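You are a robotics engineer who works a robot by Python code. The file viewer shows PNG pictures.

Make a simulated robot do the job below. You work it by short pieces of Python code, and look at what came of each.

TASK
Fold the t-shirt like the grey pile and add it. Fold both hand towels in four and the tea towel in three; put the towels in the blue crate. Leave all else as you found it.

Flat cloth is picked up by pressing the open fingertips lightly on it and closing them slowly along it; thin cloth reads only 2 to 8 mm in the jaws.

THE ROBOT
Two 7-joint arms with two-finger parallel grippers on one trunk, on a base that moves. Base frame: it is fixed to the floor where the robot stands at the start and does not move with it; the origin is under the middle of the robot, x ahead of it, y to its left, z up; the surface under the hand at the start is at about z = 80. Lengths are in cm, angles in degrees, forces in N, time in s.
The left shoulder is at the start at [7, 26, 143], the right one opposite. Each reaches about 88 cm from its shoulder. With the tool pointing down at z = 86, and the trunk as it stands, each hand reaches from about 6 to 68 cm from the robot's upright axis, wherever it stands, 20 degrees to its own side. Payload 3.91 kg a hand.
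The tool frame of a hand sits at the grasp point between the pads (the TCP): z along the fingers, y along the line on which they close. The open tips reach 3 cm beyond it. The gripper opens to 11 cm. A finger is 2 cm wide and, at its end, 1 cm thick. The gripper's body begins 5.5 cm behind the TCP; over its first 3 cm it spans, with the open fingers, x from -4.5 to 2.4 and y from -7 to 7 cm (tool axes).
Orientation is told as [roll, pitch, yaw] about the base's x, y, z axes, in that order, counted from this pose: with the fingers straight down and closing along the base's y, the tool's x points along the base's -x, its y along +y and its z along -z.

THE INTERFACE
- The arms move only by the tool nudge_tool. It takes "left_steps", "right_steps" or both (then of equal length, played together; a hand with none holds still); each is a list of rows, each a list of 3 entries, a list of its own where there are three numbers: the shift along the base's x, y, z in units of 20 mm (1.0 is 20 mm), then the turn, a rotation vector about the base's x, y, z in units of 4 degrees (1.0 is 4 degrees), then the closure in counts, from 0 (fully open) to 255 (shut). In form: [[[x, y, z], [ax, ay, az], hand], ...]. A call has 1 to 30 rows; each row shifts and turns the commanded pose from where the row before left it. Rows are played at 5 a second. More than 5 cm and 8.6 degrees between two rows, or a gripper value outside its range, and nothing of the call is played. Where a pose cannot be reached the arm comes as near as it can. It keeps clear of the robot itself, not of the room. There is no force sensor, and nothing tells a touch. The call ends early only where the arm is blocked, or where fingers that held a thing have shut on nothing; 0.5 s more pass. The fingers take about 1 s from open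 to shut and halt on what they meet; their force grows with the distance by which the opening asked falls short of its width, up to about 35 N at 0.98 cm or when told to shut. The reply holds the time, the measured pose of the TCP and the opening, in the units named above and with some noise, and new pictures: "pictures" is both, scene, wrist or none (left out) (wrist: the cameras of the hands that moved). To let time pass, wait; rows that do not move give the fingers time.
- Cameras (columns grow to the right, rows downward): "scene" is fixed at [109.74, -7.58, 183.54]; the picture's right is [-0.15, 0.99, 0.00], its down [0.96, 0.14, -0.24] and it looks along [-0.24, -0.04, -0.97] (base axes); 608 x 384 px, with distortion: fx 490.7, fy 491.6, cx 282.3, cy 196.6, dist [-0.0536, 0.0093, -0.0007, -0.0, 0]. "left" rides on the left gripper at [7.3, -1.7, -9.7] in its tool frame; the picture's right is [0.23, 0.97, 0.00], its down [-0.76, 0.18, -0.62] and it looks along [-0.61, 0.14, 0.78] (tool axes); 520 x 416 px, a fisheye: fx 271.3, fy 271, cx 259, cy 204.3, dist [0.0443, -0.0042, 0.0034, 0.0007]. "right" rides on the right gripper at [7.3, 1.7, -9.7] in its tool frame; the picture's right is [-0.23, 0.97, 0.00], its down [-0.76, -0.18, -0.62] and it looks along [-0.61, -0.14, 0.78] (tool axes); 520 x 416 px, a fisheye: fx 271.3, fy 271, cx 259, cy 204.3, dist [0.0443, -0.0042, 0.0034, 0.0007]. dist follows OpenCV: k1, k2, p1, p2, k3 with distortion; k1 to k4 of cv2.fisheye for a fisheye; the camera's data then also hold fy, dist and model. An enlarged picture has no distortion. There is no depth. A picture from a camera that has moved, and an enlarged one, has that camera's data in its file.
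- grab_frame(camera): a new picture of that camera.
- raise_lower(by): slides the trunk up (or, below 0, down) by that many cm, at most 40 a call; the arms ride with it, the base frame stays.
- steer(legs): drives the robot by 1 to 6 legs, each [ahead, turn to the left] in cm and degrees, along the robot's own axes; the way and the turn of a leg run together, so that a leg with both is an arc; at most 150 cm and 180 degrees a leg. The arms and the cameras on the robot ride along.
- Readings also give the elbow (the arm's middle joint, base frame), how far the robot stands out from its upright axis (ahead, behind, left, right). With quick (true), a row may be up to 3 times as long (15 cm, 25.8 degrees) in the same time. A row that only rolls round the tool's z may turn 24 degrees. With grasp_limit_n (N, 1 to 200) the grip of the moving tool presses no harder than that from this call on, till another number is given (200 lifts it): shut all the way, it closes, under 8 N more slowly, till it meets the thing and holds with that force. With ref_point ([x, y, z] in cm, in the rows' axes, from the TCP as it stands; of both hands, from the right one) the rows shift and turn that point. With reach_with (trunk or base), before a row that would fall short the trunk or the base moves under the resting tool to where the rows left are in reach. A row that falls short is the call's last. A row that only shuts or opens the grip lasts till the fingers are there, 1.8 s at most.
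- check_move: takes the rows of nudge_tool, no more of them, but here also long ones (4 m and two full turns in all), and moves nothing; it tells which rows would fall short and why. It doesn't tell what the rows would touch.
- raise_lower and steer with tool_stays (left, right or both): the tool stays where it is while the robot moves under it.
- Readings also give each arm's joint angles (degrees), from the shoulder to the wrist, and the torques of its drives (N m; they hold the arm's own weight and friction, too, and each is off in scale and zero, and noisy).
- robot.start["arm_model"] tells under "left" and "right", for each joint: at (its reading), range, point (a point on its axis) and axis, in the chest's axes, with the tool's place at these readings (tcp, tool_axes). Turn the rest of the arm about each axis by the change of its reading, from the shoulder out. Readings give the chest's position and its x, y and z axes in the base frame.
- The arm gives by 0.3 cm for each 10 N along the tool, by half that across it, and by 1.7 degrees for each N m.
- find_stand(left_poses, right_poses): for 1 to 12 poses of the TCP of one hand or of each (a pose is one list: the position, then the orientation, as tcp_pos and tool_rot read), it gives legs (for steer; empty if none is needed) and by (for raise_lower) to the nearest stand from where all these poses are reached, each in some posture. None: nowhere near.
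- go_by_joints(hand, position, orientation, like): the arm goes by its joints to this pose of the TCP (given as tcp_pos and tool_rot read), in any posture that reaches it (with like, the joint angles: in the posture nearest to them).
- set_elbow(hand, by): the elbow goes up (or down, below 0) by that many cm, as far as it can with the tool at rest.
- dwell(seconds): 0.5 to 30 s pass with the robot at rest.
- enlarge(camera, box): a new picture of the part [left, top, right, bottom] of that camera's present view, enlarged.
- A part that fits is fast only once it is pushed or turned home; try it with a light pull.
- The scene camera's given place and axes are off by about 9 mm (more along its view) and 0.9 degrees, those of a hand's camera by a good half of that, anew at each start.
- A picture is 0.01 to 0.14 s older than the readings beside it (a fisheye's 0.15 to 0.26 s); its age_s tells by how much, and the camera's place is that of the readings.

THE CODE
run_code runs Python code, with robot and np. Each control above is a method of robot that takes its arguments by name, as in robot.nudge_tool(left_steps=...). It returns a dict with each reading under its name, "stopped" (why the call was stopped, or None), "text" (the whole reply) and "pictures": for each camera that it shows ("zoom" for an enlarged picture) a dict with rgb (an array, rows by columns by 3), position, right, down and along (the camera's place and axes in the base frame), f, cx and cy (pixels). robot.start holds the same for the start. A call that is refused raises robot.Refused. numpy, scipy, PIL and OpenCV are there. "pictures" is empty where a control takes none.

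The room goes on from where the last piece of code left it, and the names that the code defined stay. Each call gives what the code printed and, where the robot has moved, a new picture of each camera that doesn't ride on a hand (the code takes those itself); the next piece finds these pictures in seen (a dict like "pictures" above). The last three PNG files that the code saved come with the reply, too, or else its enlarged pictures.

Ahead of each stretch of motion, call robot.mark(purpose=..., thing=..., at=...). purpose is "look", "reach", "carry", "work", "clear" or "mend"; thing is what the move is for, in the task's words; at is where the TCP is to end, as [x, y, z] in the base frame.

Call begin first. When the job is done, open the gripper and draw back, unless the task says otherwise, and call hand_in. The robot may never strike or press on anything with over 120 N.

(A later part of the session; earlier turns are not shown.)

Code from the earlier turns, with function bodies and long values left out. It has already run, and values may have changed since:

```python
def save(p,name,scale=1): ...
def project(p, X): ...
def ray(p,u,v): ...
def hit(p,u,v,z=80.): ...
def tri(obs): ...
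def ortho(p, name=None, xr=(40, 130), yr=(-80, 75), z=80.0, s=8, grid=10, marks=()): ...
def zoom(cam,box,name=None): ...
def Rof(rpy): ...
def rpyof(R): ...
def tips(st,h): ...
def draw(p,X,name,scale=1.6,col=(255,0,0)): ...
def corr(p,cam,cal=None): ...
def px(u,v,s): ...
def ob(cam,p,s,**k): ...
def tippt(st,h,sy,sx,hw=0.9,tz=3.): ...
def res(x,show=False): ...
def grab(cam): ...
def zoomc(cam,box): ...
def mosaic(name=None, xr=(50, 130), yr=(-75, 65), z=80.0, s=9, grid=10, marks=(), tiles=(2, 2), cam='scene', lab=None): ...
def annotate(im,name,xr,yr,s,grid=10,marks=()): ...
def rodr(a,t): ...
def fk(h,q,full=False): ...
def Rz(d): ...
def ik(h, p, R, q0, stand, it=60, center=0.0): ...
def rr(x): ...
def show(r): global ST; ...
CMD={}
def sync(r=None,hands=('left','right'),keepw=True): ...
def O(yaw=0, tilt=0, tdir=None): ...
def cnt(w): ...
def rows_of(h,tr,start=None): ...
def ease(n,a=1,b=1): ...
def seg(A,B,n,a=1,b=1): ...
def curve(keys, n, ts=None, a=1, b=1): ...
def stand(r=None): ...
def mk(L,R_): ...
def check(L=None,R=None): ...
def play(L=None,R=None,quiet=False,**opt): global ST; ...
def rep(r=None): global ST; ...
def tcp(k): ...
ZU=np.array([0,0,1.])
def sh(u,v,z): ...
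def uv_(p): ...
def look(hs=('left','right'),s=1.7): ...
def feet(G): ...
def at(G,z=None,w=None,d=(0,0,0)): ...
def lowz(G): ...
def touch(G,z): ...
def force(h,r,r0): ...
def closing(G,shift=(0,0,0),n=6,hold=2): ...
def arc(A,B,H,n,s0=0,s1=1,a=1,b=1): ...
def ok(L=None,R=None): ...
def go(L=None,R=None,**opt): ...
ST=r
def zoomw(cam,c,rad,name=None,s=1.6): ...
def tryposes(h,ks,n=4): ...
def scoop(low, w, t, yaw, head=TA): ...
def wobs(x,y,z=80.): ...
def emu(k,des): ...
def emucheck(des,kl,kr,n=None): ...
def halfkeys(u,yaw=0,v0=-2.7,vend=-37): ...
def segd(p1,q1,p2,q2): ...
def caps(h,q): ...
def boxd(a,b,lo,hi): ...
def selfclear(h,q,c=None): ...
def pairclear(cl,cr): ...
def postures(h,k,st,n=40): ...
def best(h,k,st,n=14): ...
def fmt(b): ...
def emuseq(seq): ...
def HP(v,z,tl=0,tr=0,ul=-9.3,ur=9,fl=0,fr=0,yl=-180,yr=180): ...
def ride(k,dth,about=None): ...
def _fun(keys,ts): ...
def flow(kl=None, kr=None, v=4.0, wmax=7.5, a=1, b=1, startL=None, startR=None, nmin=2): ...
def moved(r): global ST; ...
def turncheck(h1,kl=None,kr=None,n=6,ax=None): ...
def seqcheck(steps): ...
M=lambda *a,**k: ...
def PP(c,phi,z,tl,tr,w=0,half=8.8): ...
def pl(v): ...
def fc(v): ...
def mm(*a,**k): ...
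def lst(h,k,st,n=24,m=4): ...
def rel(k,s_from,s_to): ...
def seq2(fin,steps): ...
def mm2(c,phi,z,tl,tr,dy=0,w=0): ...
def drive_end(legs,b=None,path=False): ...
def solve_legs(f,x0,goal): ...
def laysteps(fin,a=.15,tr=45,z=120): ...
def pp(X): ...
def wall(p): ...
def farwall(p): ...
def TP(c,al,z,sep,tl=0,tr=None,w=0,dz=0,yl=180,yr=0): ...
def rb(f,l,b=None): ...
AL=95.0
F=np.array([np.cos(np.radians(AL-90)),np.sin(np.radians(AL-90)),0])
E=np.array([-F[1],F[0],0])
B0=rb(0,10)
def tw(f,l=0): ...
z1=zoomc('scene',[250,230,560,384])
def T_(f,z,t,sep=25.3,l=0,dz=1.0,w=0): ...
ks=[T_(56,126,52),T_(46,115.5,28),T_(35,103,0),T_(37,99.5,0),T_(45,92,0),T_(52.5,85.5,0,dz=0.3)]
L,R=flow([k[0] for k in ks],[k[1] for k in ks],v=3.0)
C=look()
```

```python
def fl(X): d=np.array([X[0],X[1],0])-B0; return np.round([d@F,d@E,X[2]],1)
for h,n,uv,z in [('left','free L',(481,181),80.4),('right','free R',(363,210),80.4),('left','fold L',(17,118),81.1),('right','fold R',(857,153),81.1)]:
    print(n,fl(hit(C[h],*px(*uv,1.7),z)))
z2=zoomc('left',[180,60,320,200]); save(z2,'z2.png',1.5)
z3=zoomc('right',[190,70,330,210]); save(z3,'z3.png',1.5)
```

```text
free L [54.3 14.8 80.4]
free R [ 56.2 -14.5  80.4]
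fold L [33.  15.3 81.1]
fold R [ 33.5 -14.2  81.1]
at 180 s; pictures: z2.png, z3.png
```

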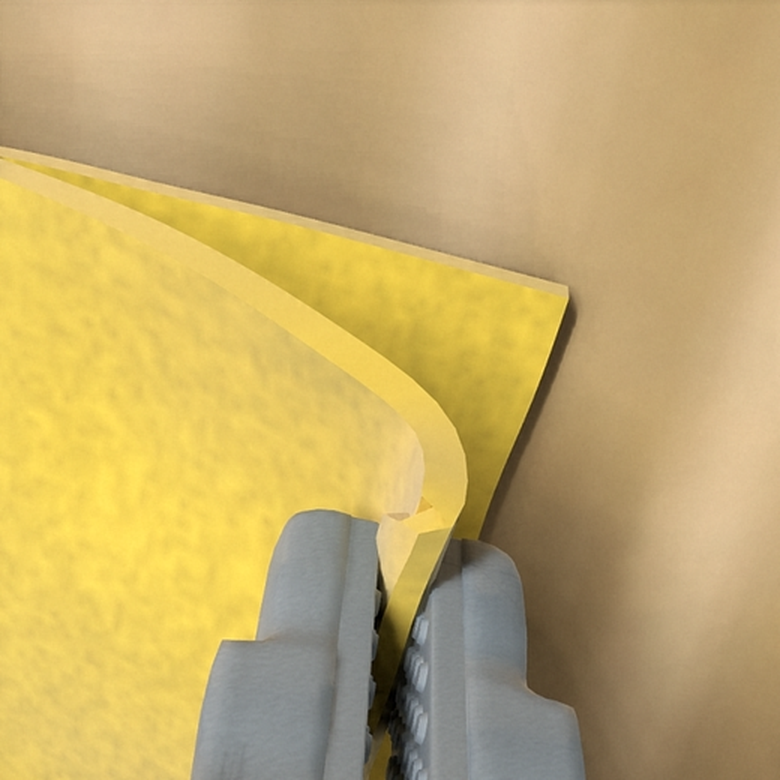

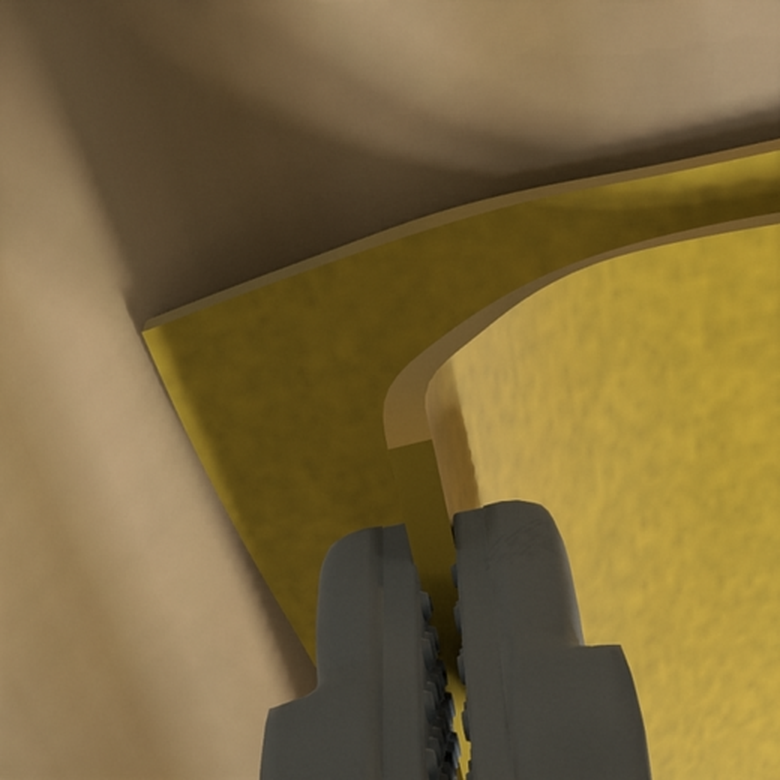

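```python
def injaw(h,p,u,v):
    R_=Rof(ST[h+'_tool_rot']); tip=np.array(ST[h+'_tcp_pos'])+3*R_[:,2]; d=ray(p,u,v); o=p['position']
    X=o+d*((tip-o)@R_[:,1])/(d@R_[:,1]); return np.round(R_.T@(X-tip),2)
def onx(h,p,u,v,x):
    R_=Rof(ST[h+'_tool_rot']); tip=np.array(ST[h+'_tcp_pos'])+3*R_[:,2]; d=ray(p,u,v); o=p['position']
    X=o+d*(((tip-o)@R_[:,0])-x)/(d@R_[:,0]); return np.round(R_.T@(X-tip),2)
for x in (1.5,2,2.5): print(x,onx('right',z3,*px(408,443,1.5),x),onx('left',z2,*px(445,530,1.5),x))
print(injaw('right',z3,*px(408,443,1.5)),injaw('left',z2,*px(445,530,1.5)))
```

```text
1.5 [-1.5  -0.73  7.11] [-1.5   1.1   5.16]
2 [-2.   -0.84  8.17] [-2.    1.22  6.17]
2.5 [-2.5  -0.94  9.24] [-2.5   1.34  7.17]
[ 2.07 -0.   -0.49] [ 3.01 -0.   -3.9 ]
at 180 s; pictures: none, as the robot has not moved
```

```python
def T2(fl_,zl,fr_,zr,tl=0,tr=0,ll=12.9,lr=-12.6,w=0):
    return (tw(fl_,ll)+ZU*zl,O(AL+180,tl,AL-90),w),(tw(fr_,lr)+ZU*zr,O(AL,tr,AL-90),w)
ks=[T2(44,92.5,46,91.5),T2(34.5,99,37.5,98.5),T2(42,93,44.5,92.5),T2(50,85.6,52.3,85.7,-5,-5),T2(52.0,82.6,54.6,82.4,-12,-10)]
L,R=flow([k[0] for k in ks],[k[1] for k in ks],v=3.0); print(len(L))
robot.mark(purpose='mend',thing='yellow hand towel',at=tcp(L[-1]))
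r=go(L,R)
C=look(); _=mosaic('m.png',xr=(75,125),yr=(-20,35),s=18,grid=5)
```

```text
18
CHECK: right hand would fall short: row 17, 18 (row 17: joint 3 at its end (1 is at the shoulder); short by 0.9 cm and 1.0 degrees; another posture of the arm reaches the last pose; with reach_with the robot looks for a place from which the rows are in reach)
Traceback (most recent call last):
  File "code83", line 7, in <module>
    r=go(L,R)
  File "code22", line 14, in go
    if not ok(L,R): raise RuntimeError('not in reach, nothing moved')
                    ^^^^^^^^^^^^^^^^^^^^^^^^^^^^^^^^^^^^^^^^^^^^^^^^^
RuntimeError: not in reach, nothing moved
at 180 s; pictures: scene
```

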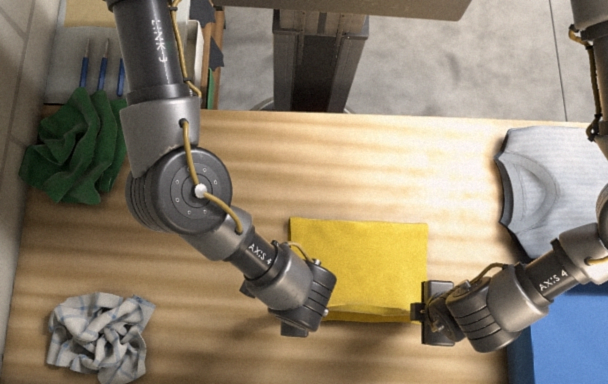

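```python
ks=[T2(44,92.5,46,91.5),T2(34.5,99,37.5,98.5),T2(42,93,44.5,92.5),T2(50,85.6,52.3,85.7),T2(51.8,82.7,54.3,82.6)]
L,R=flow([k[0] for k in ks],[k[1] for k in ks],v=3.0); print(len(L))
r=go(L,R)
C=look(); _=mosaic('m.png',xr=(75,125),yr=(-20,35),s=18,grid=5)
```

```text
18
t 184.5 stopped None base [53.11, -6.51, 4.9] chest z 142.76
  left tip [102.7   20.73  82.84] err [-0.04 -0.09  0.14] rot [0.1, -0.1, -85.1] w 0.41 
      q [69.1, 20.1, -120.6, 69.3, -48.1, -6.3, 52.3] elb [90.5, 33.1, 128.3] tq [30.12, 2.16, 6.09, -0.32, -0.48, -0.31, -0.09]
  right tip [107.38  -4.33  82.69] err [-0.06  0.04  0.09] rot [0.1, 0.0, 95.1] w 0.26 
      q [65.8, -13.8, -129.9, 35.3, -50.9, 10.8, 61.4] elb [93.6, -18.0, 126.1] tq [23.75, -1.38, 2.72, -1.74, -0.42, -0.29, 0.1]
at 185 s; pictures: scene, l.png, r.png, m.png
```

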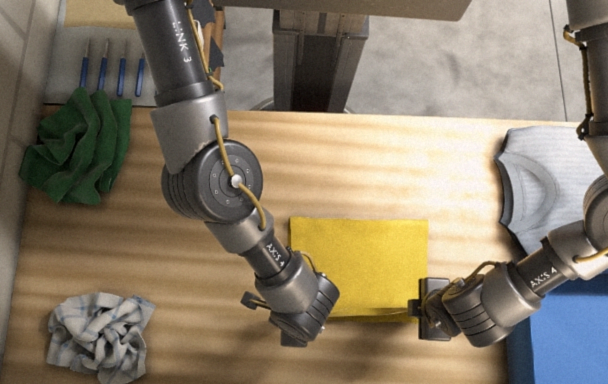

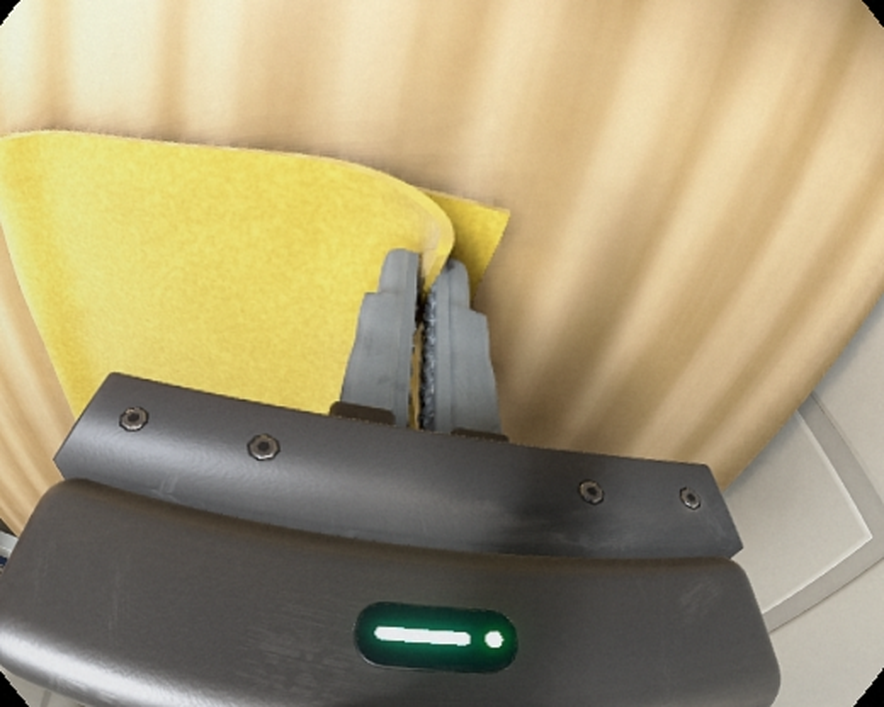

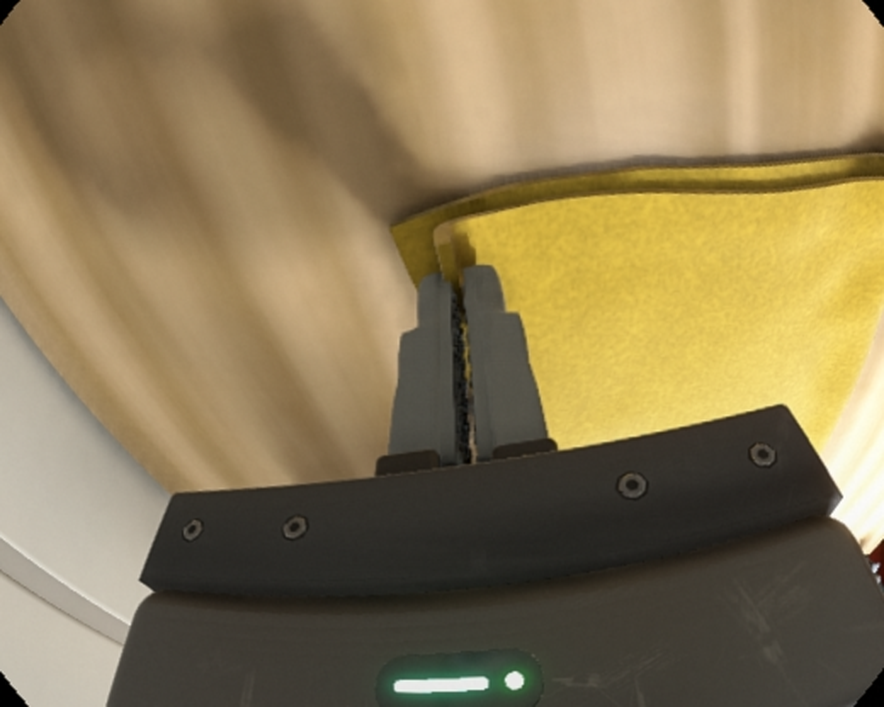

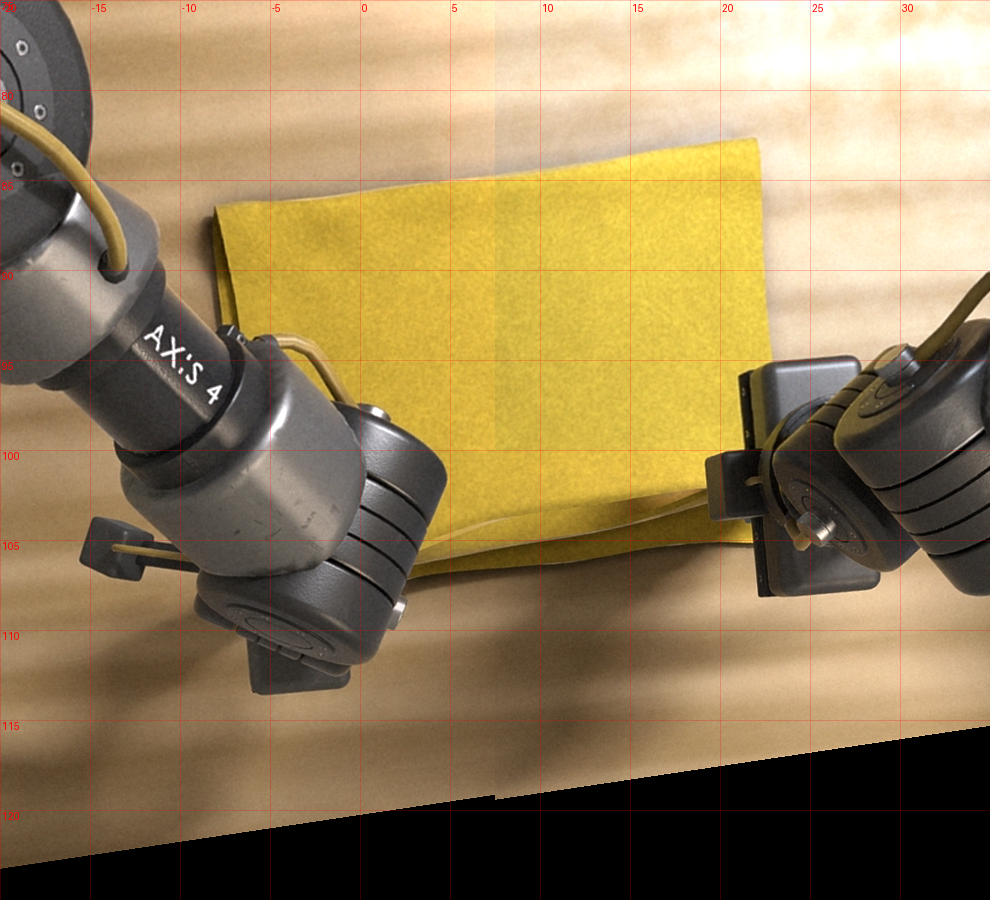

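```python
kl,kr=CMD['left'],CMD['right']
L=[at(kl,w=2.2,d=F*.6),at(kl,w=3,d=F*1.6-ZU*.3)]; R=[at(kr,w=2.2,d=F*.6),at(kr,w=3,d=F*1.4-ZU*.3)]
k1=T2(56,82.3,57.5,82.4,4,8,w=3); k2=T2(54,90,54,90,0,0,w=4)
l2,r2=flow([k1[0],k2[0]],[k1[1],k2[1]],v=2.0,a=0,startL=L[-1],startR=R[-1])
robot.mark(purpose='clear',thing='yellow hand towel',at=tcp(k2[0]))
r=go(L+l2,R+r2)
C=look(); _=mosaic('m.png',xr=(75,125),yr=(-20,35),s=18,grid=5)
```

```text
t 187.1 stopped None base [53.11, -6.51, 4.9] chest z 142.78
  left tip [104.91  21.05  90.05] err [-0.02  0.03  0.05] rot [0.2, -0.1, -85.1] w 4.01 
      q [77.3, 22.6, -118.9, 76.7, -54.4, -4.2, 55.8] elb [91.6, 34.8, 133.4] tq [31.7, -0.09, 8.58, 0.26, 0.04, -0.13, -0.08]
  right tip [107.15  -4.45  90.13] err [ 0.   -0.06  0.13] rot [0.0, 0.0, 95.0] w 4.06 
      q [74.2, -5.7, -116.8, 56.2, -60.5, 0.2, 65.6] elb [97.4, -22.5, 131.3] tq [24.8, -2.12, 5.01, 0.22, 0.02, 0.17, 0.04]
at 187 s; pictures: scene, l.png, r.png, m.png
```

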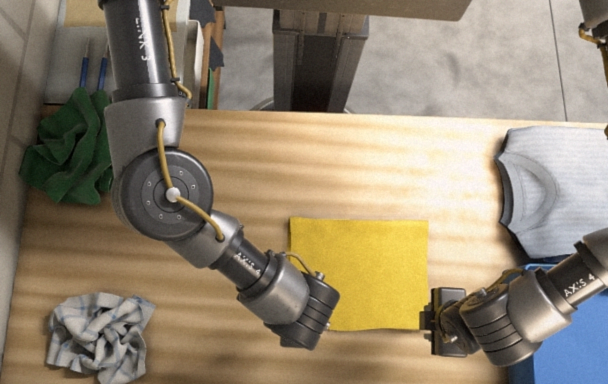

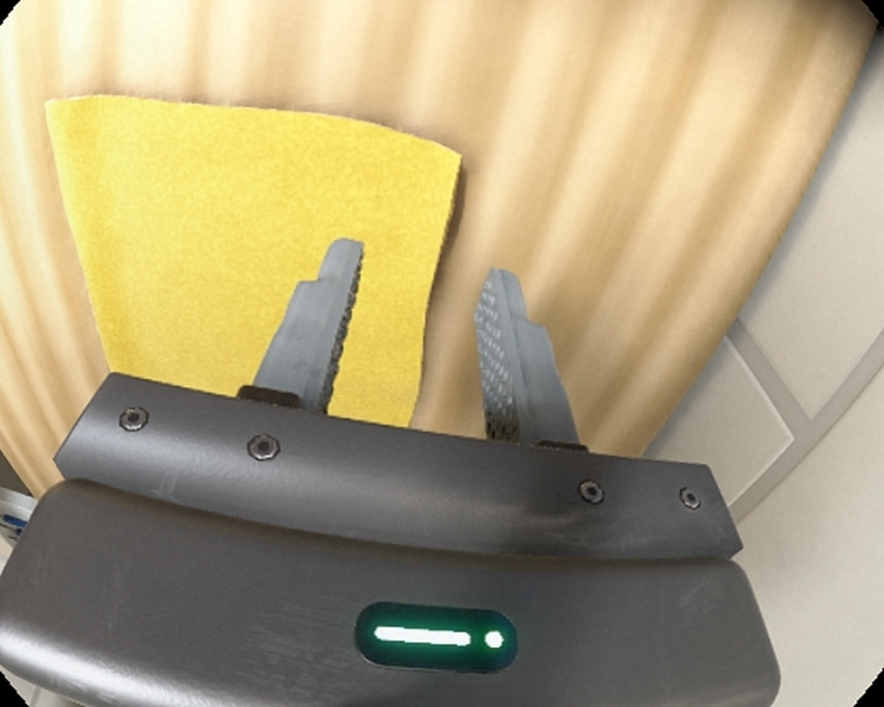

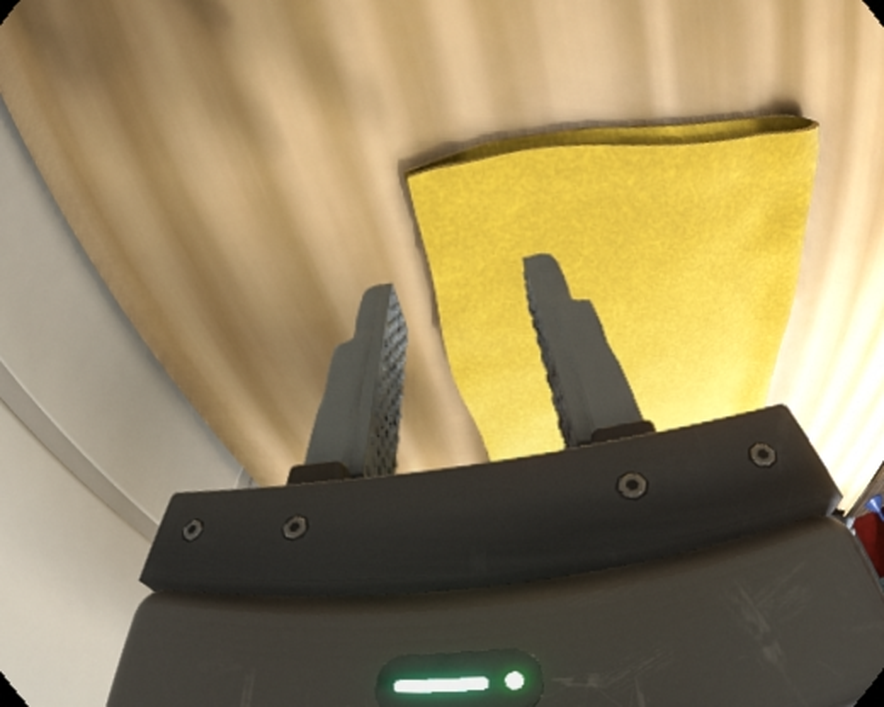

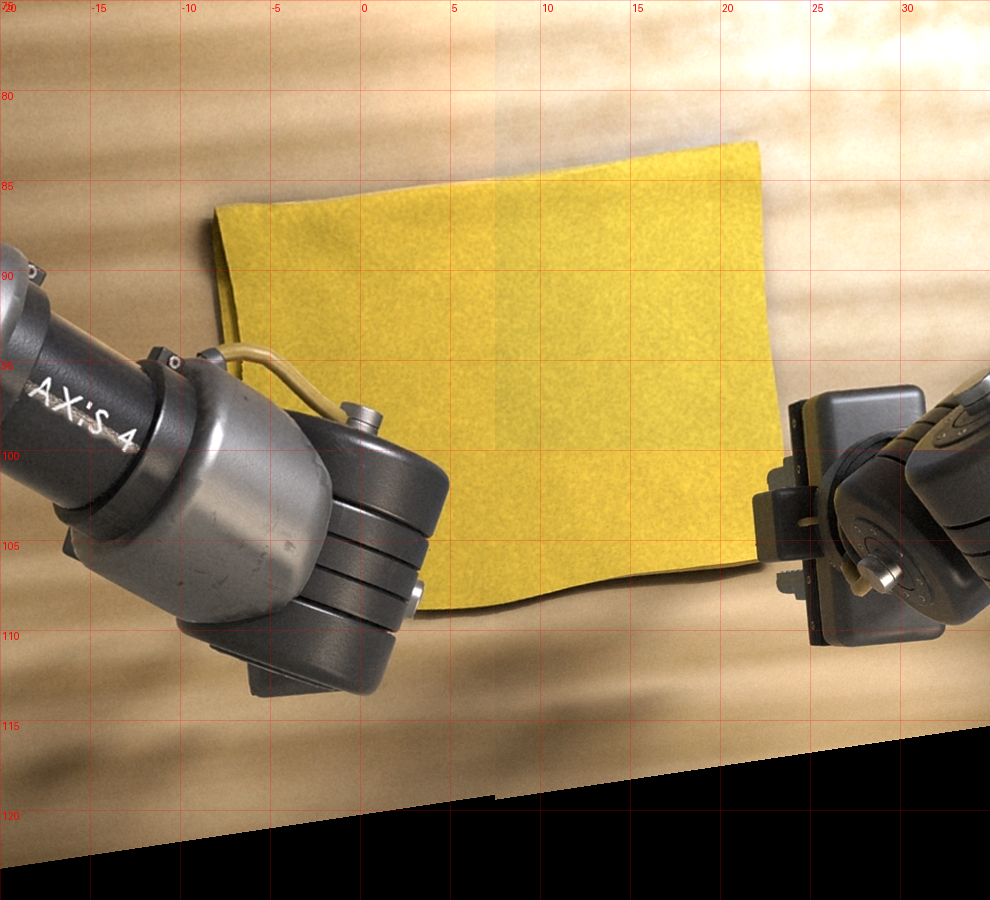

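```python
for h,n,uv,z in [('left','top L',(462,156),80.9),('right','top R',(408,176),80.9),('left','fold L',(47,101),81.1),('right','fold R',(818,125),81.1)]:
    print(n,fl(hit(C[h],*px(*uv,1.7),z)))
def X2(ln,lf,z,tl,tr,fn=36.2,ff=53.6,w=0,zr=None):
    # left hand near, right hand far; tilts point toward +l when positive
    return (tw(fn,ln)+ZU*z,O(AL-90-180,tl,AL),w),(tw(ff,lf)+ZU*(zr or z),O(AL+90,tr,AL),w)
def mX(*a,**k): return ('m',)+X2(*a,**k)
b=ST['robot x, y, heading']
for cz in (142.8,137):
  for hd in (b[2],12):
    d=(b[0],b[1],hd,cz)
    steps=[('s',d),mX(-12,-12,86,0,0),mX(-12,-12,80.4,7,7),mX(-6,-6,87,-10,20),mX(0,0,91,-15,35),mX(6,6,87,-15,42),mX(10,10,84,-15,45),mX(17,17,84,-10,48)]
    print(cz,hd,seqcheck(steps))
```

```text
top L [55.3 15.  80.9]
top R [ 56.  -14.4  80.9]
fold L [32.3 15.3 81.1]
fold R [ 33.7 -14.3  81.1]
142.8 4.9 right hand would fall short: row 7, 8 (row 7: the arm is stretched; short by 2.5 cm and 1.0 degrees; the last pose is in reach with the trunk moved by -50.0 cm)
142.8 12 right hand would fall short: row 8 (row 8: the arm is stretched; short by 4.2 cm and 2.0 degrees; the last pose is in reach with the trunk moved by -15.0 cm)
137 4.9 right hand would fall short: row 8 (row 8: the arm would meet the robot's body; short by 4.3 cm and 2.0 degrees; the last pose is in reach with the trunk moved by -40.0 cm)
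137 12 every row is in reach
at 187 s; pictures: scene
```

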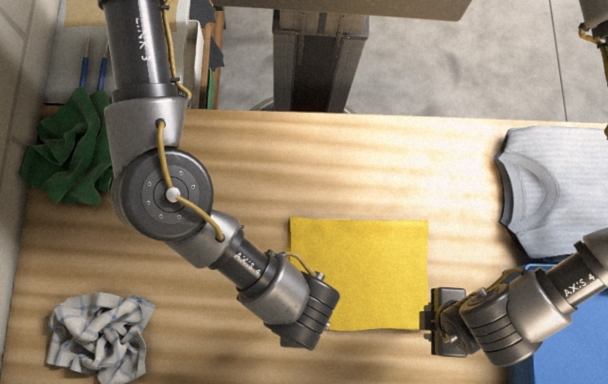

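```python
WP=5.2
GL,GR=X2(-14.75+WP/2,-14.8+WP/2,80.1,6.5,6.5,36.4,53.6,WP)
L,R=flow([(tw(43,4)+ZU*90,O(AL+135),4.5),at(GL,90)],[(tw(54,-12.5)+ZU*90,O(AL+45),4.5),at(GR,90)])
robot.mark(purpose='reach',thing='yellow hand towel',at=tcp(GR))
r=go(L,R,quiet=True)
r=moved(robot.raise_lower(by=-6.5))
C=look()
ortho(C['left'],'l.png',xr=(80,98),yr=(-14,6),z=80.7,s=30,grid=2,marks=feet(GL))
ortho(C['right'],'r.png',xr=(98,116),yr=(-12,8),z=80.7,s=30,grid=2,marks=feet(GR))
```

```text
t 192.2 stopped None base [53.11, -6.51, 4.9] chest z 136.37
  left tip [89.58 -5.5  83.64] err [0. 0. 0.] rot [-6.4, 0.0, -174.9] w 5.11 
      q [73.0, -13.2, -120.8, 85.5, -68.6, -13.3, 11.4] elb [93.1, 11.5, 124.3] tq [25.33, -3.8, 8.88, 0.98, -0.09, -0.22, -0.06]
  right tip [106.66  -4.07  83.65] err [0. 0. 0.] rot [-6.5, -0.2, -175.0] w 5.16 
      q [78.8, -3.1, -127.2, 65.1, -45.9, 6.0, -16.0] elb [98.6, -24.4, 127.2] tq [25.04, -1.27, 5.69, -0.44, 0.56, 0.15, -0.01]
at 192 s; pictures: scene, l.png, r.png
```

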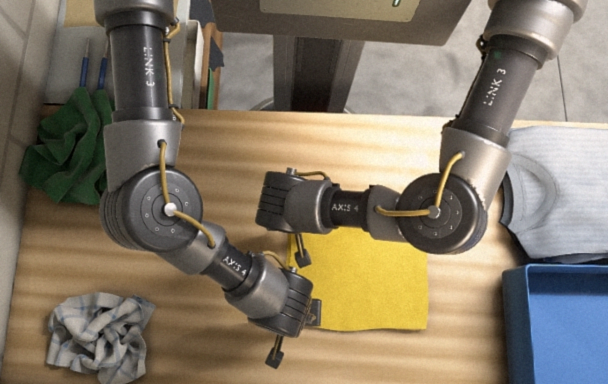

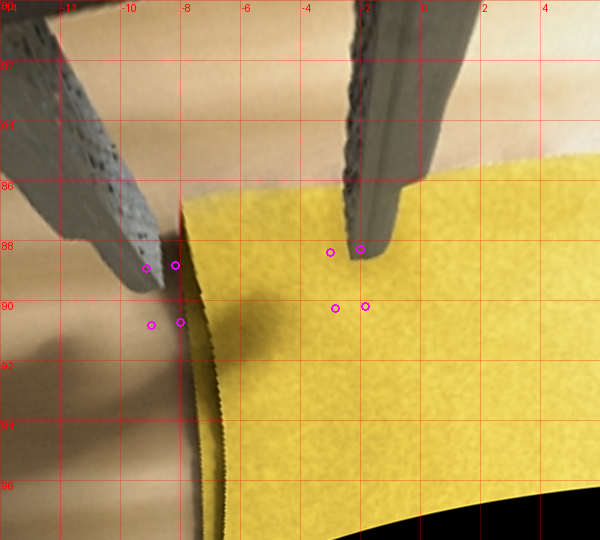

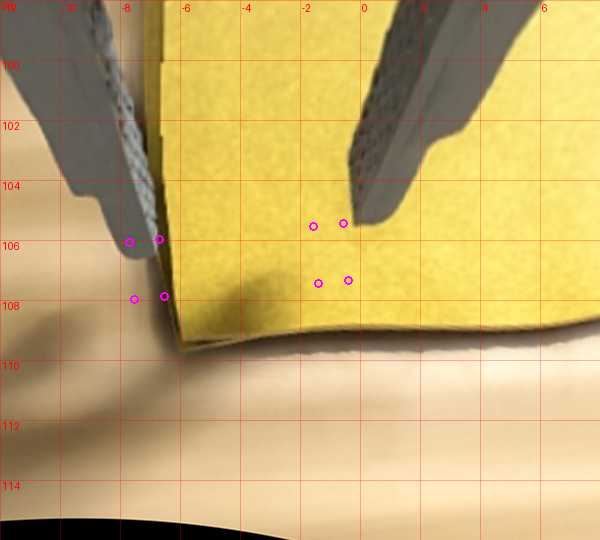

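```python
import inspect
m=mosaic('m.png',xr=(50,130),yr=(-75,80),s=8)
P=look()
print(X2(0,0,91,-15,35))
print(closing(GL,E*1.8))
print(AL,F,E,B0)
```

```text
((array([88.31807884,  6.60849085, 91.        ]), array([[ 9.96194698e-01,  8.41859828e-02,  2.25575661e-02],
       [ 8.71557427e-02, -9.62250187e-01, -2.57834160e-01],
       [ 8.60124937e-18,  2.58819045e-01, -9.65925826e-01]]), 0), (array([105.65186659,   8.12500077,  91.        ]), array([[ 9.96194698e-01,  7.13938048e-02, -4.99904803e-02],
       [ 8.71557427e-02, -8.16034923e-01,  5.71393805e-01],
       [-1.60629093e-16, -5.73576436e-01, -8.19152044e-01]]), 0))
[(array([89.55011333, -5.17898517, 80.1       ]), array([[ 9.96194698e-01,  8.65954931e-02, -9.86631018e-03],
       [ 8.71557427e-02, -9.89791015e-01,  1.12772441e-01],
       [-6.03377281e-18, -1.13203214e-01, -9.93571856e-01]]), 4.333333333333334), (array([89.52396661, -4.88012677, 80.1       ]), array([[ 9.96194698e-01,  8.65954931e-02, -9.86631018e-03],
       [ 8.71557427e-02, -9.89791015e-01,  1.12772441e-01],
       [-6.03377281e-18, -1.13203214e-01, -9.93571856e-01]]), 3.4666666666666672), (array([89.49781989, -4.58126836, 80.1       ]), array([[ 9.96194698e-01,  8.65954931e-02, -9.86631018e-03],
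       [ 8.71557427e-02, -9.89791015e-01,  1.12772441e-01],
       [-6.03377281e-18, -1.13203214e-01, -9.93571856e-01]]), 2.6), (array([89.47167316, -4.28240995, 80.1       ]), array([[ 9.96194698e-01,  8.65954931e-02, -9.86631018e-03],
       [ 8.71557427e-02, -9.89791015e-01,  1.12772441e-01],
       [-6.03377281e-18, -1.13203214e-01, -9.93571856e-01]]), 1.7333333333333336), (array([89.44552644, -3.98355154, 80.1       ]), array([[ 9.96194698e-01,  8.65954931e-02, -9.86631018e-03],
       [ 8.71557427e-02, -9.89791015e-01,  1.12772441e-01],
       [-6.03377281e-18, -1.13203214e-01, -9.93571856e-01]]), 0.8666666666666665), (array([89.41937972, -3.68469313, 80.1       ]), array([[ 9.96194698e-01,  8.65954931e-02, -9.86631018e-03],
       [ 8.71557427e-02, -9.89791015e-01,  1.12772441e-01],
       [-6.03377281e-18, -1.13203214e-01, -9.93571856e-01]]), 0.0), (array([89.41937972, -3.68469313, 80.1       ]), array([[ 9.96194698e-01,  8.65954931e-02, -9.86631018e-03],
       [ 8.71557427e-02, -9.89791015e-01,  1.12772441e-01],
       [-6.03377281e-18, -1.13203214e-01, -9.93571856e-01]]), 0.0), (array([89.41937972, -3.68469313, 80.1       ]), array([[ 9.96194698e-01,  8.65954931e-02, -9.86631018e-03],
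       [ 8.71557427e-02, -9.89791015e-01,  1.12772441e-01],
       [-6.03377281e-18, -1.13203214e-01, -9.93571856e-01]]), 0.0)]
95.0 [0.9961947  0.08715574 0.        ] [-0.08715574  0.9961947   0.        ] [52.25583077  3.45345296  0.        ]
at 192 s; pictures: m.png, l.png, r.png
```

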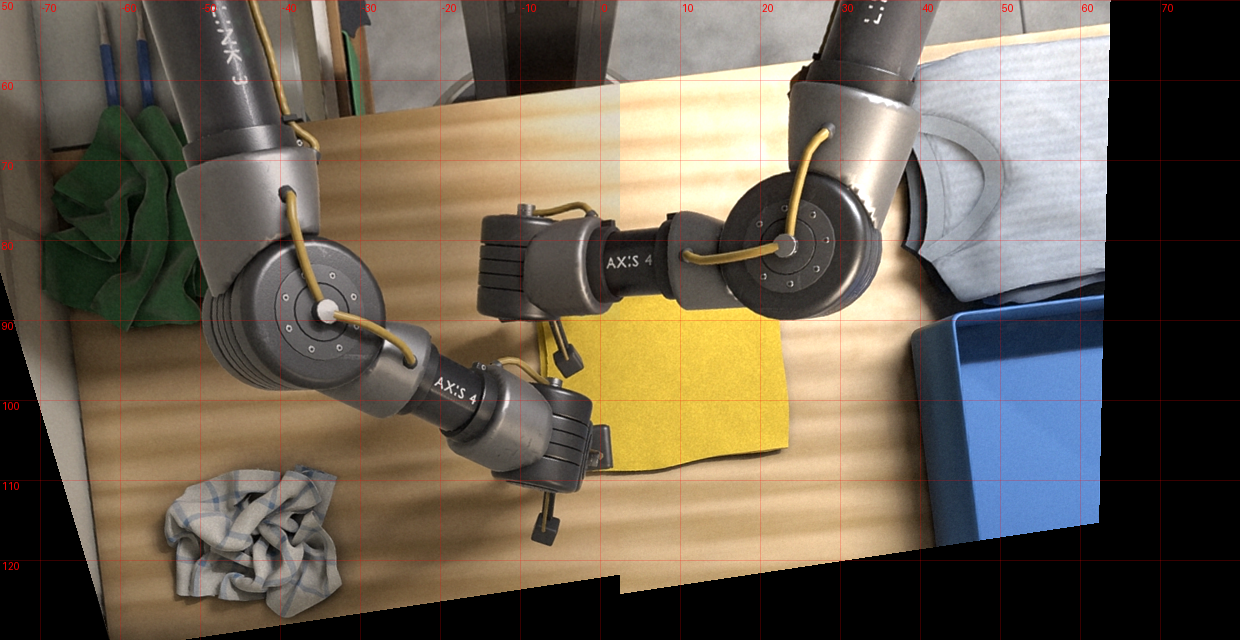

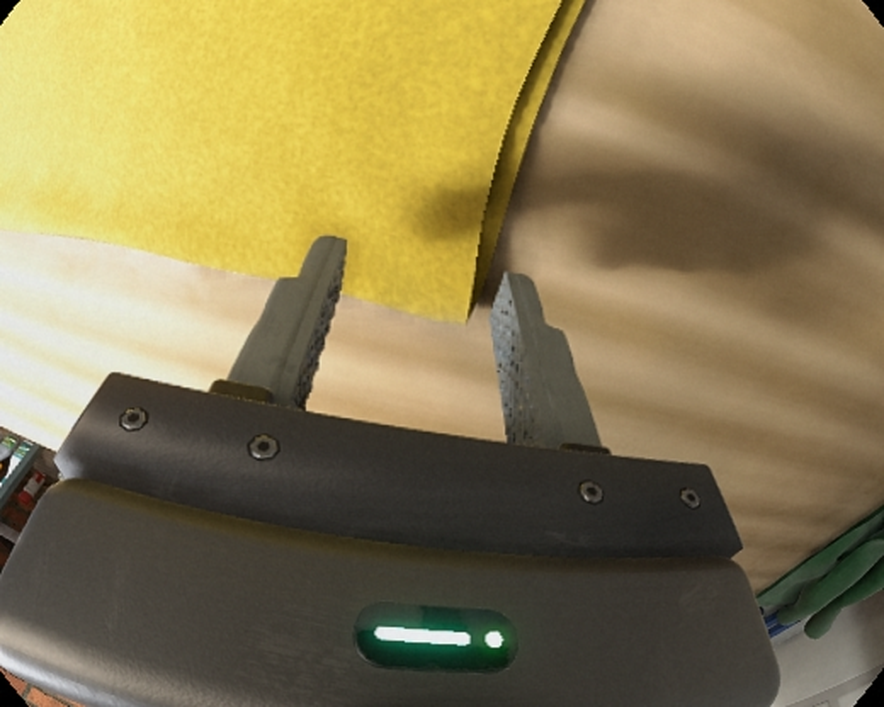

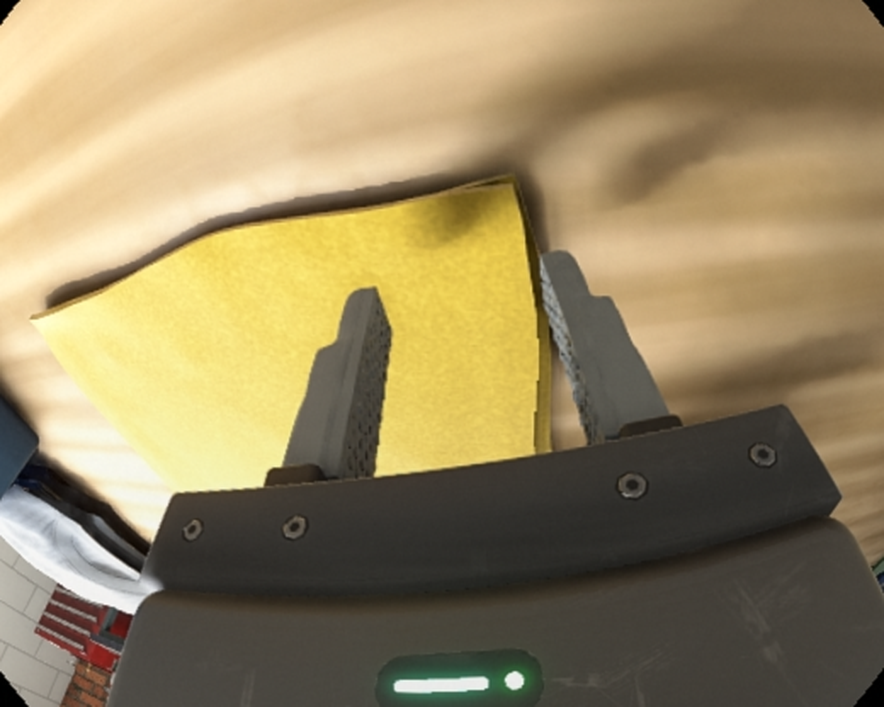

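```python
GL=at(GL,d=-E*0.15); GR=at(GR,d=-E*0.15)
robot.mark(purpose='reach',thing='yellow hand towel',at=list(map(float,tcp(GL))))
r0=ST
L,R=flow([GL],[GR],v=2)
r=go(L,R)
r=go(closing(GL,E*1.8),closing(GR,E*1.8))
P=look()
```

```text
t 193.3 stopped None base [53.11, -6.51, 4.9] chest z 136.34
  left tip [89.52 -5.64 80.39] err [-0.07 -0.01  0.29] rot [-6.5, 0.2, -174.9] w 5.09 
      q [67.5, -13.2, -120.3, 78.8, -68.3, -16.4, 5.7] elb [91.8, 11.4, 121.0] tq [20.78, -4.94, 7.17, 1.36, 0.29, -0.11, -0.07]
  right tip [106.74  -4.15  80.54] err [0.01 0.03 0.44] rot [-6.4, 0.3, -175.1] w 5.16 
      q [73.6, -4.1, -125.5, 58.1, -46.4, 4.8, -21.3] elb [97.5, -23.8, 124.0] tq [20.56, -2.28, 3.84, -0.1, 0.52, 0.03, -0.03]
t 195.5 stopped None base [53.11, -6.51, 4.9] chest z 136.31
  left tip [89.45 -3.83 80.54] err [ 0.02 -0.    0.44] rot [-6.8, 0.4, -175.0] w 0.77 
      q [68.0, -10.7, -120.3, 82.2, -68.6, -17.7, 6.4] elb [92.2, 13.1, 121.1] tq [17.8, -5.33, 5.93, 1.54, 0.68, 0.11, 0.0]
  right tip [106.53  -2.49  80.49] err [-0.04 -0.1   0.39] rot [-6.3, 0.5, -175.3] w 0.82 
      q [73.0, -6.5, -125.3, 55.4, -47.2, 5.3, -20.9] elb [97.0, -22.2, 123.7] tq [19.08, -2.63, 4.38, 0.51, 1.1, 0.06, 0.0]
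at 196 s; pictures: scene, l.png, r.png
```

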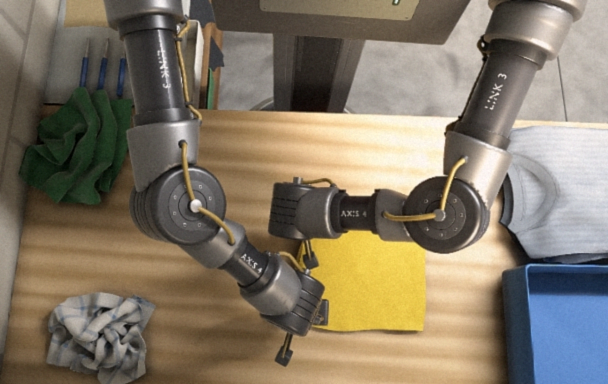

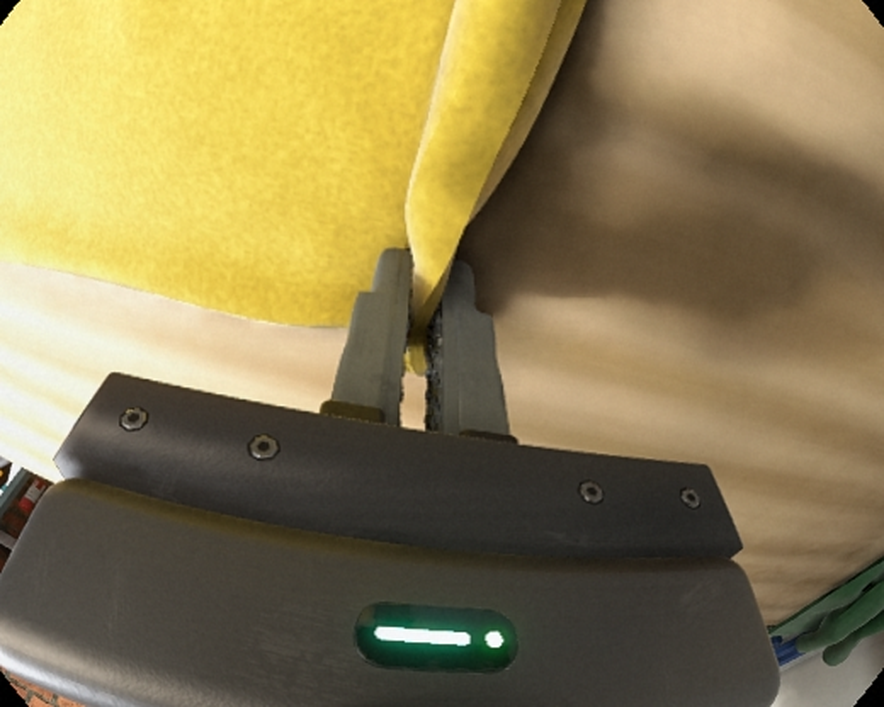

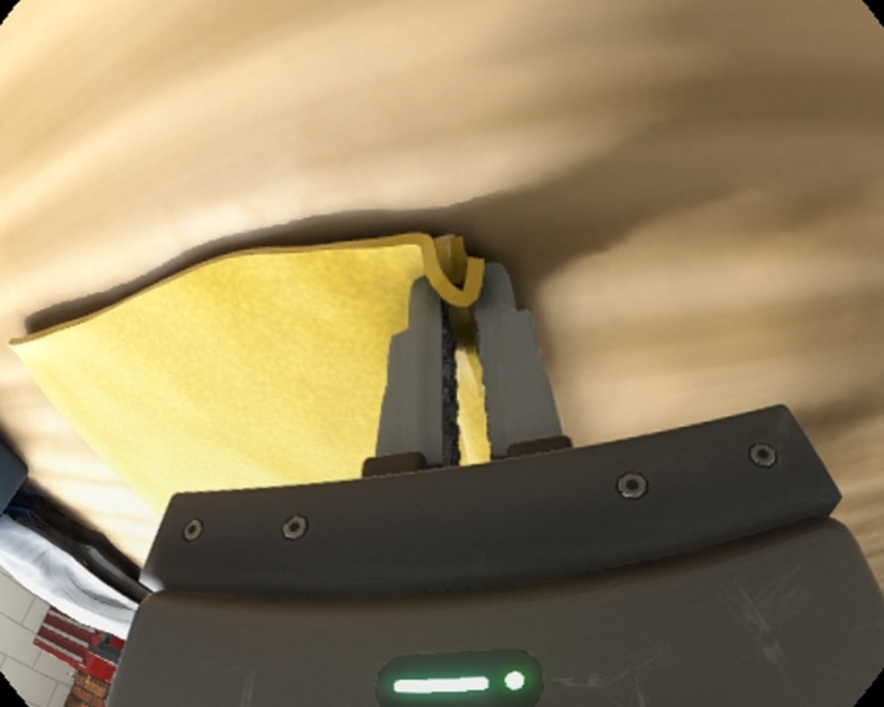

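```python
rep()
print(fl(CMD['left'][0]),fl(CMD['right'][0]))
ks=[X2(-9.6,-9.6,83.5,-2,8,36.4,53.6),X2(-6,-6,87.5,-10,20,36.4,53.6),X2(0,0,90.5,-15,35,36.4,53.6),X2(5.5,5.5,87.5,-15,42,36.4,53.6),X2(8,8,85.3,-15,45,36.4,53.6)]
L,R=flow([k[0] for k in ks],[k[1] for k in ks],v=2.6,wmax=6)
print(len(L),ok(L,R))
print(GL[1][:,2],ks[0][0][1][:,2],ks[0][1][1][:,2])
```

```text
t 195.5 stopped None base [53.11, -6.51, 4.9] chest z 136.31
  left tip [89.45 -3.83 80.54] err [ 0.02 -0.    0.44] rot [-6.8, 0.4, -175.0] w 0.77 
      q [68.0, -10.7, -120.3, 82.2, -68.6, -17.7, 6.4] elb [92.2, 13.1, 121.1] tq [17.8, -5.33, 5.93, 1.54, 0.68, 0.11, 0.0]
  right tip [106.53  -2.49  80.49] err [-0.04 -0.1   0.39] rot [-6.3, 0.5, -175.3] w 0.82 
      q [73.0, -6.5, -125.3, 55.4, -47.2, 5.3, -20.9] elb [97.0, -22.2, 123.7] tq [19.08, -2.63, 4.38, 0.51, 1.1, 0.06, 0.0]
[ 36.4 -10.5  80.1] [ 53.6 -10.5  80.1]
12 True
[-0.00986631  0.11277244 -0.99357186] [ 0.00304169 -0.03476669 -0.99939083] [-0.01212973  0.13864351 -0.99026807]
at 196 s; pictures: scene
```

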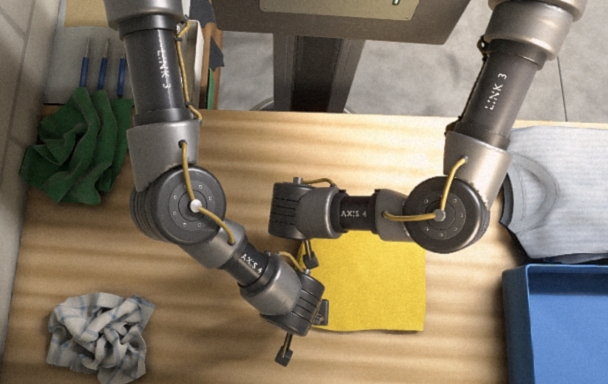

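```python
robot.mark(purpose='work',thing='yellow hand towel (fold crosswise)',at=list(map(float,tcp(ks[-1][0]))))
r=go(L,R)
P=look()
zoomw('scene',np.array([96,14,82.]),22,'z.png')
```

```text
t 198.4 stopped None base [53.11, -6.51, 4.9] chest z 136.23
  left tip [87.75 14.6  85.27] err [-0.07  0.01 -0.03] rot [14.7, 0.0, -175.0] w 0.72 
      q [71.1, 37.9, -117.1, 116.0, -44.4, -24.8, -23.4] elb [85.5, 43.3, 124.7] tq [22.96, 1.62, 8.27, 3.17, 0.37, 0.0, -0.02]
  right tip [104.9   16.04  85.29] err [-0.05 -0.05 -0.01] rot [-44.9, 0.3, -175.2] w 0.79 
      q [63.5, -7.3, -110.4, 48.4, -22.0, 14.5, -30.0] elb [94.5, -21.6, 118.7] tq [23.54, -4.43, 6.69, 1.92, 1.93, 0.27, 0.05]
at 199 s; pictures: scene, l.png, r.png, z.png
```

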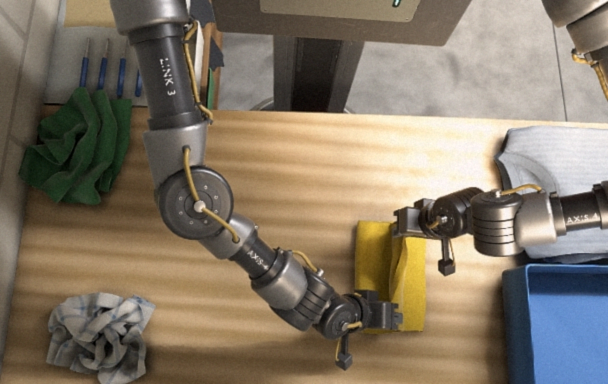

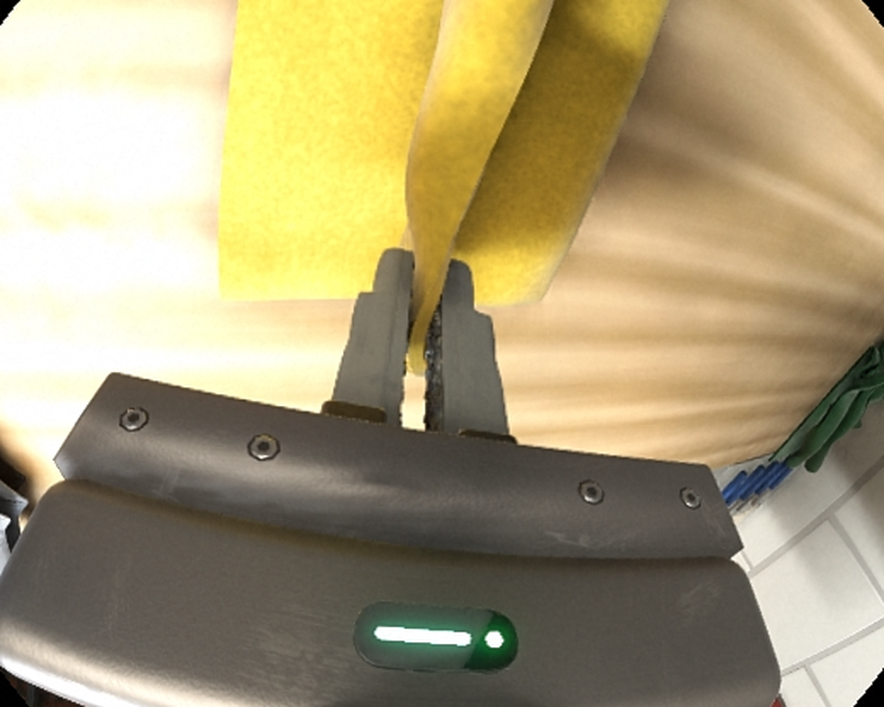

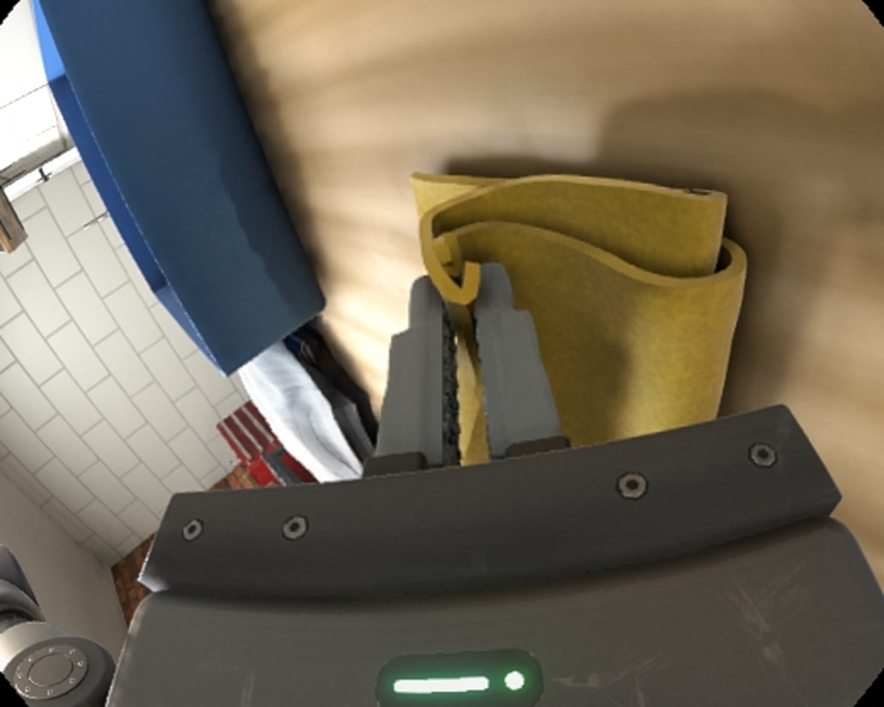

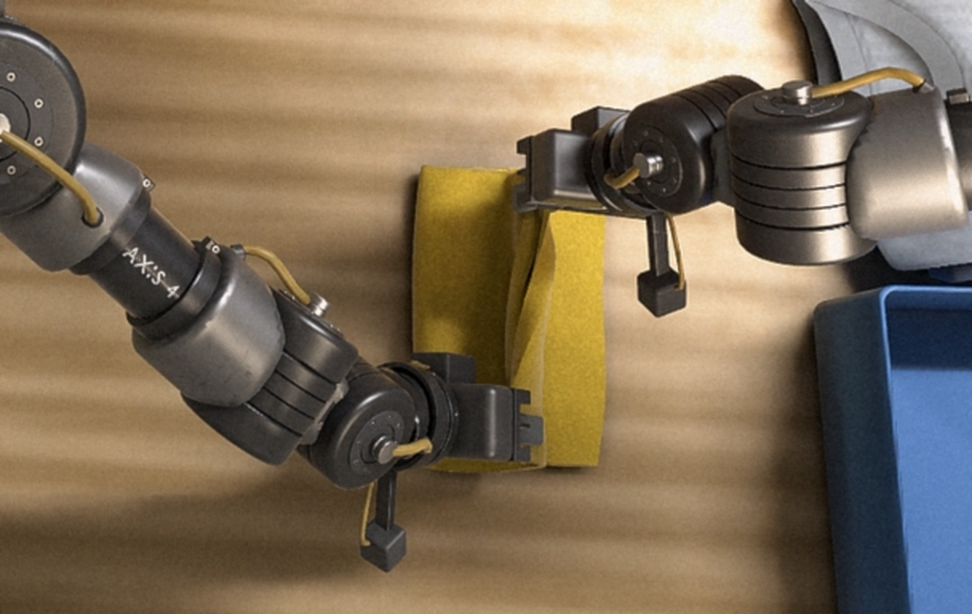

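```python
p=zoomw('scene',np.array([96,14,82.]),16,'z.png')
def ring(l,f0=32,f1=57,z=81): return [tw(f,l)+ZU*z for f in np.arange(f0,f1,2.)]
ortho(p,'o.png',xr=(80,114),yr=(0,30),z=81.2,s=26,grid=5,marks=[x for l in (0,15) for x in ring(l)])
for n,(u,v,z) in dict(foldN=(545,300,81.3),cornN=(222,298,80.6)).items(): print(n,fl(hit(P['left'],*px(u,v,1.7),z)))
for n,(u,v,z) in dict(foldF=(745,265,81.5),foldFi=(726,195,81.3),cornF=(412,175,80.8)).items(): print(n,fl(hit(P['right'],*px(u,v,1.7),z)))
```

```text
foldN [33.5  0.1 81.3]
cornN [32.3 15.  80.6]
foldF [54.8  0.3 81.5]
foldFi [56.6  1.1 81.3]
cornF [55.7 14.6 80.8]
at 199 s; pictures: z.png, o.png
```

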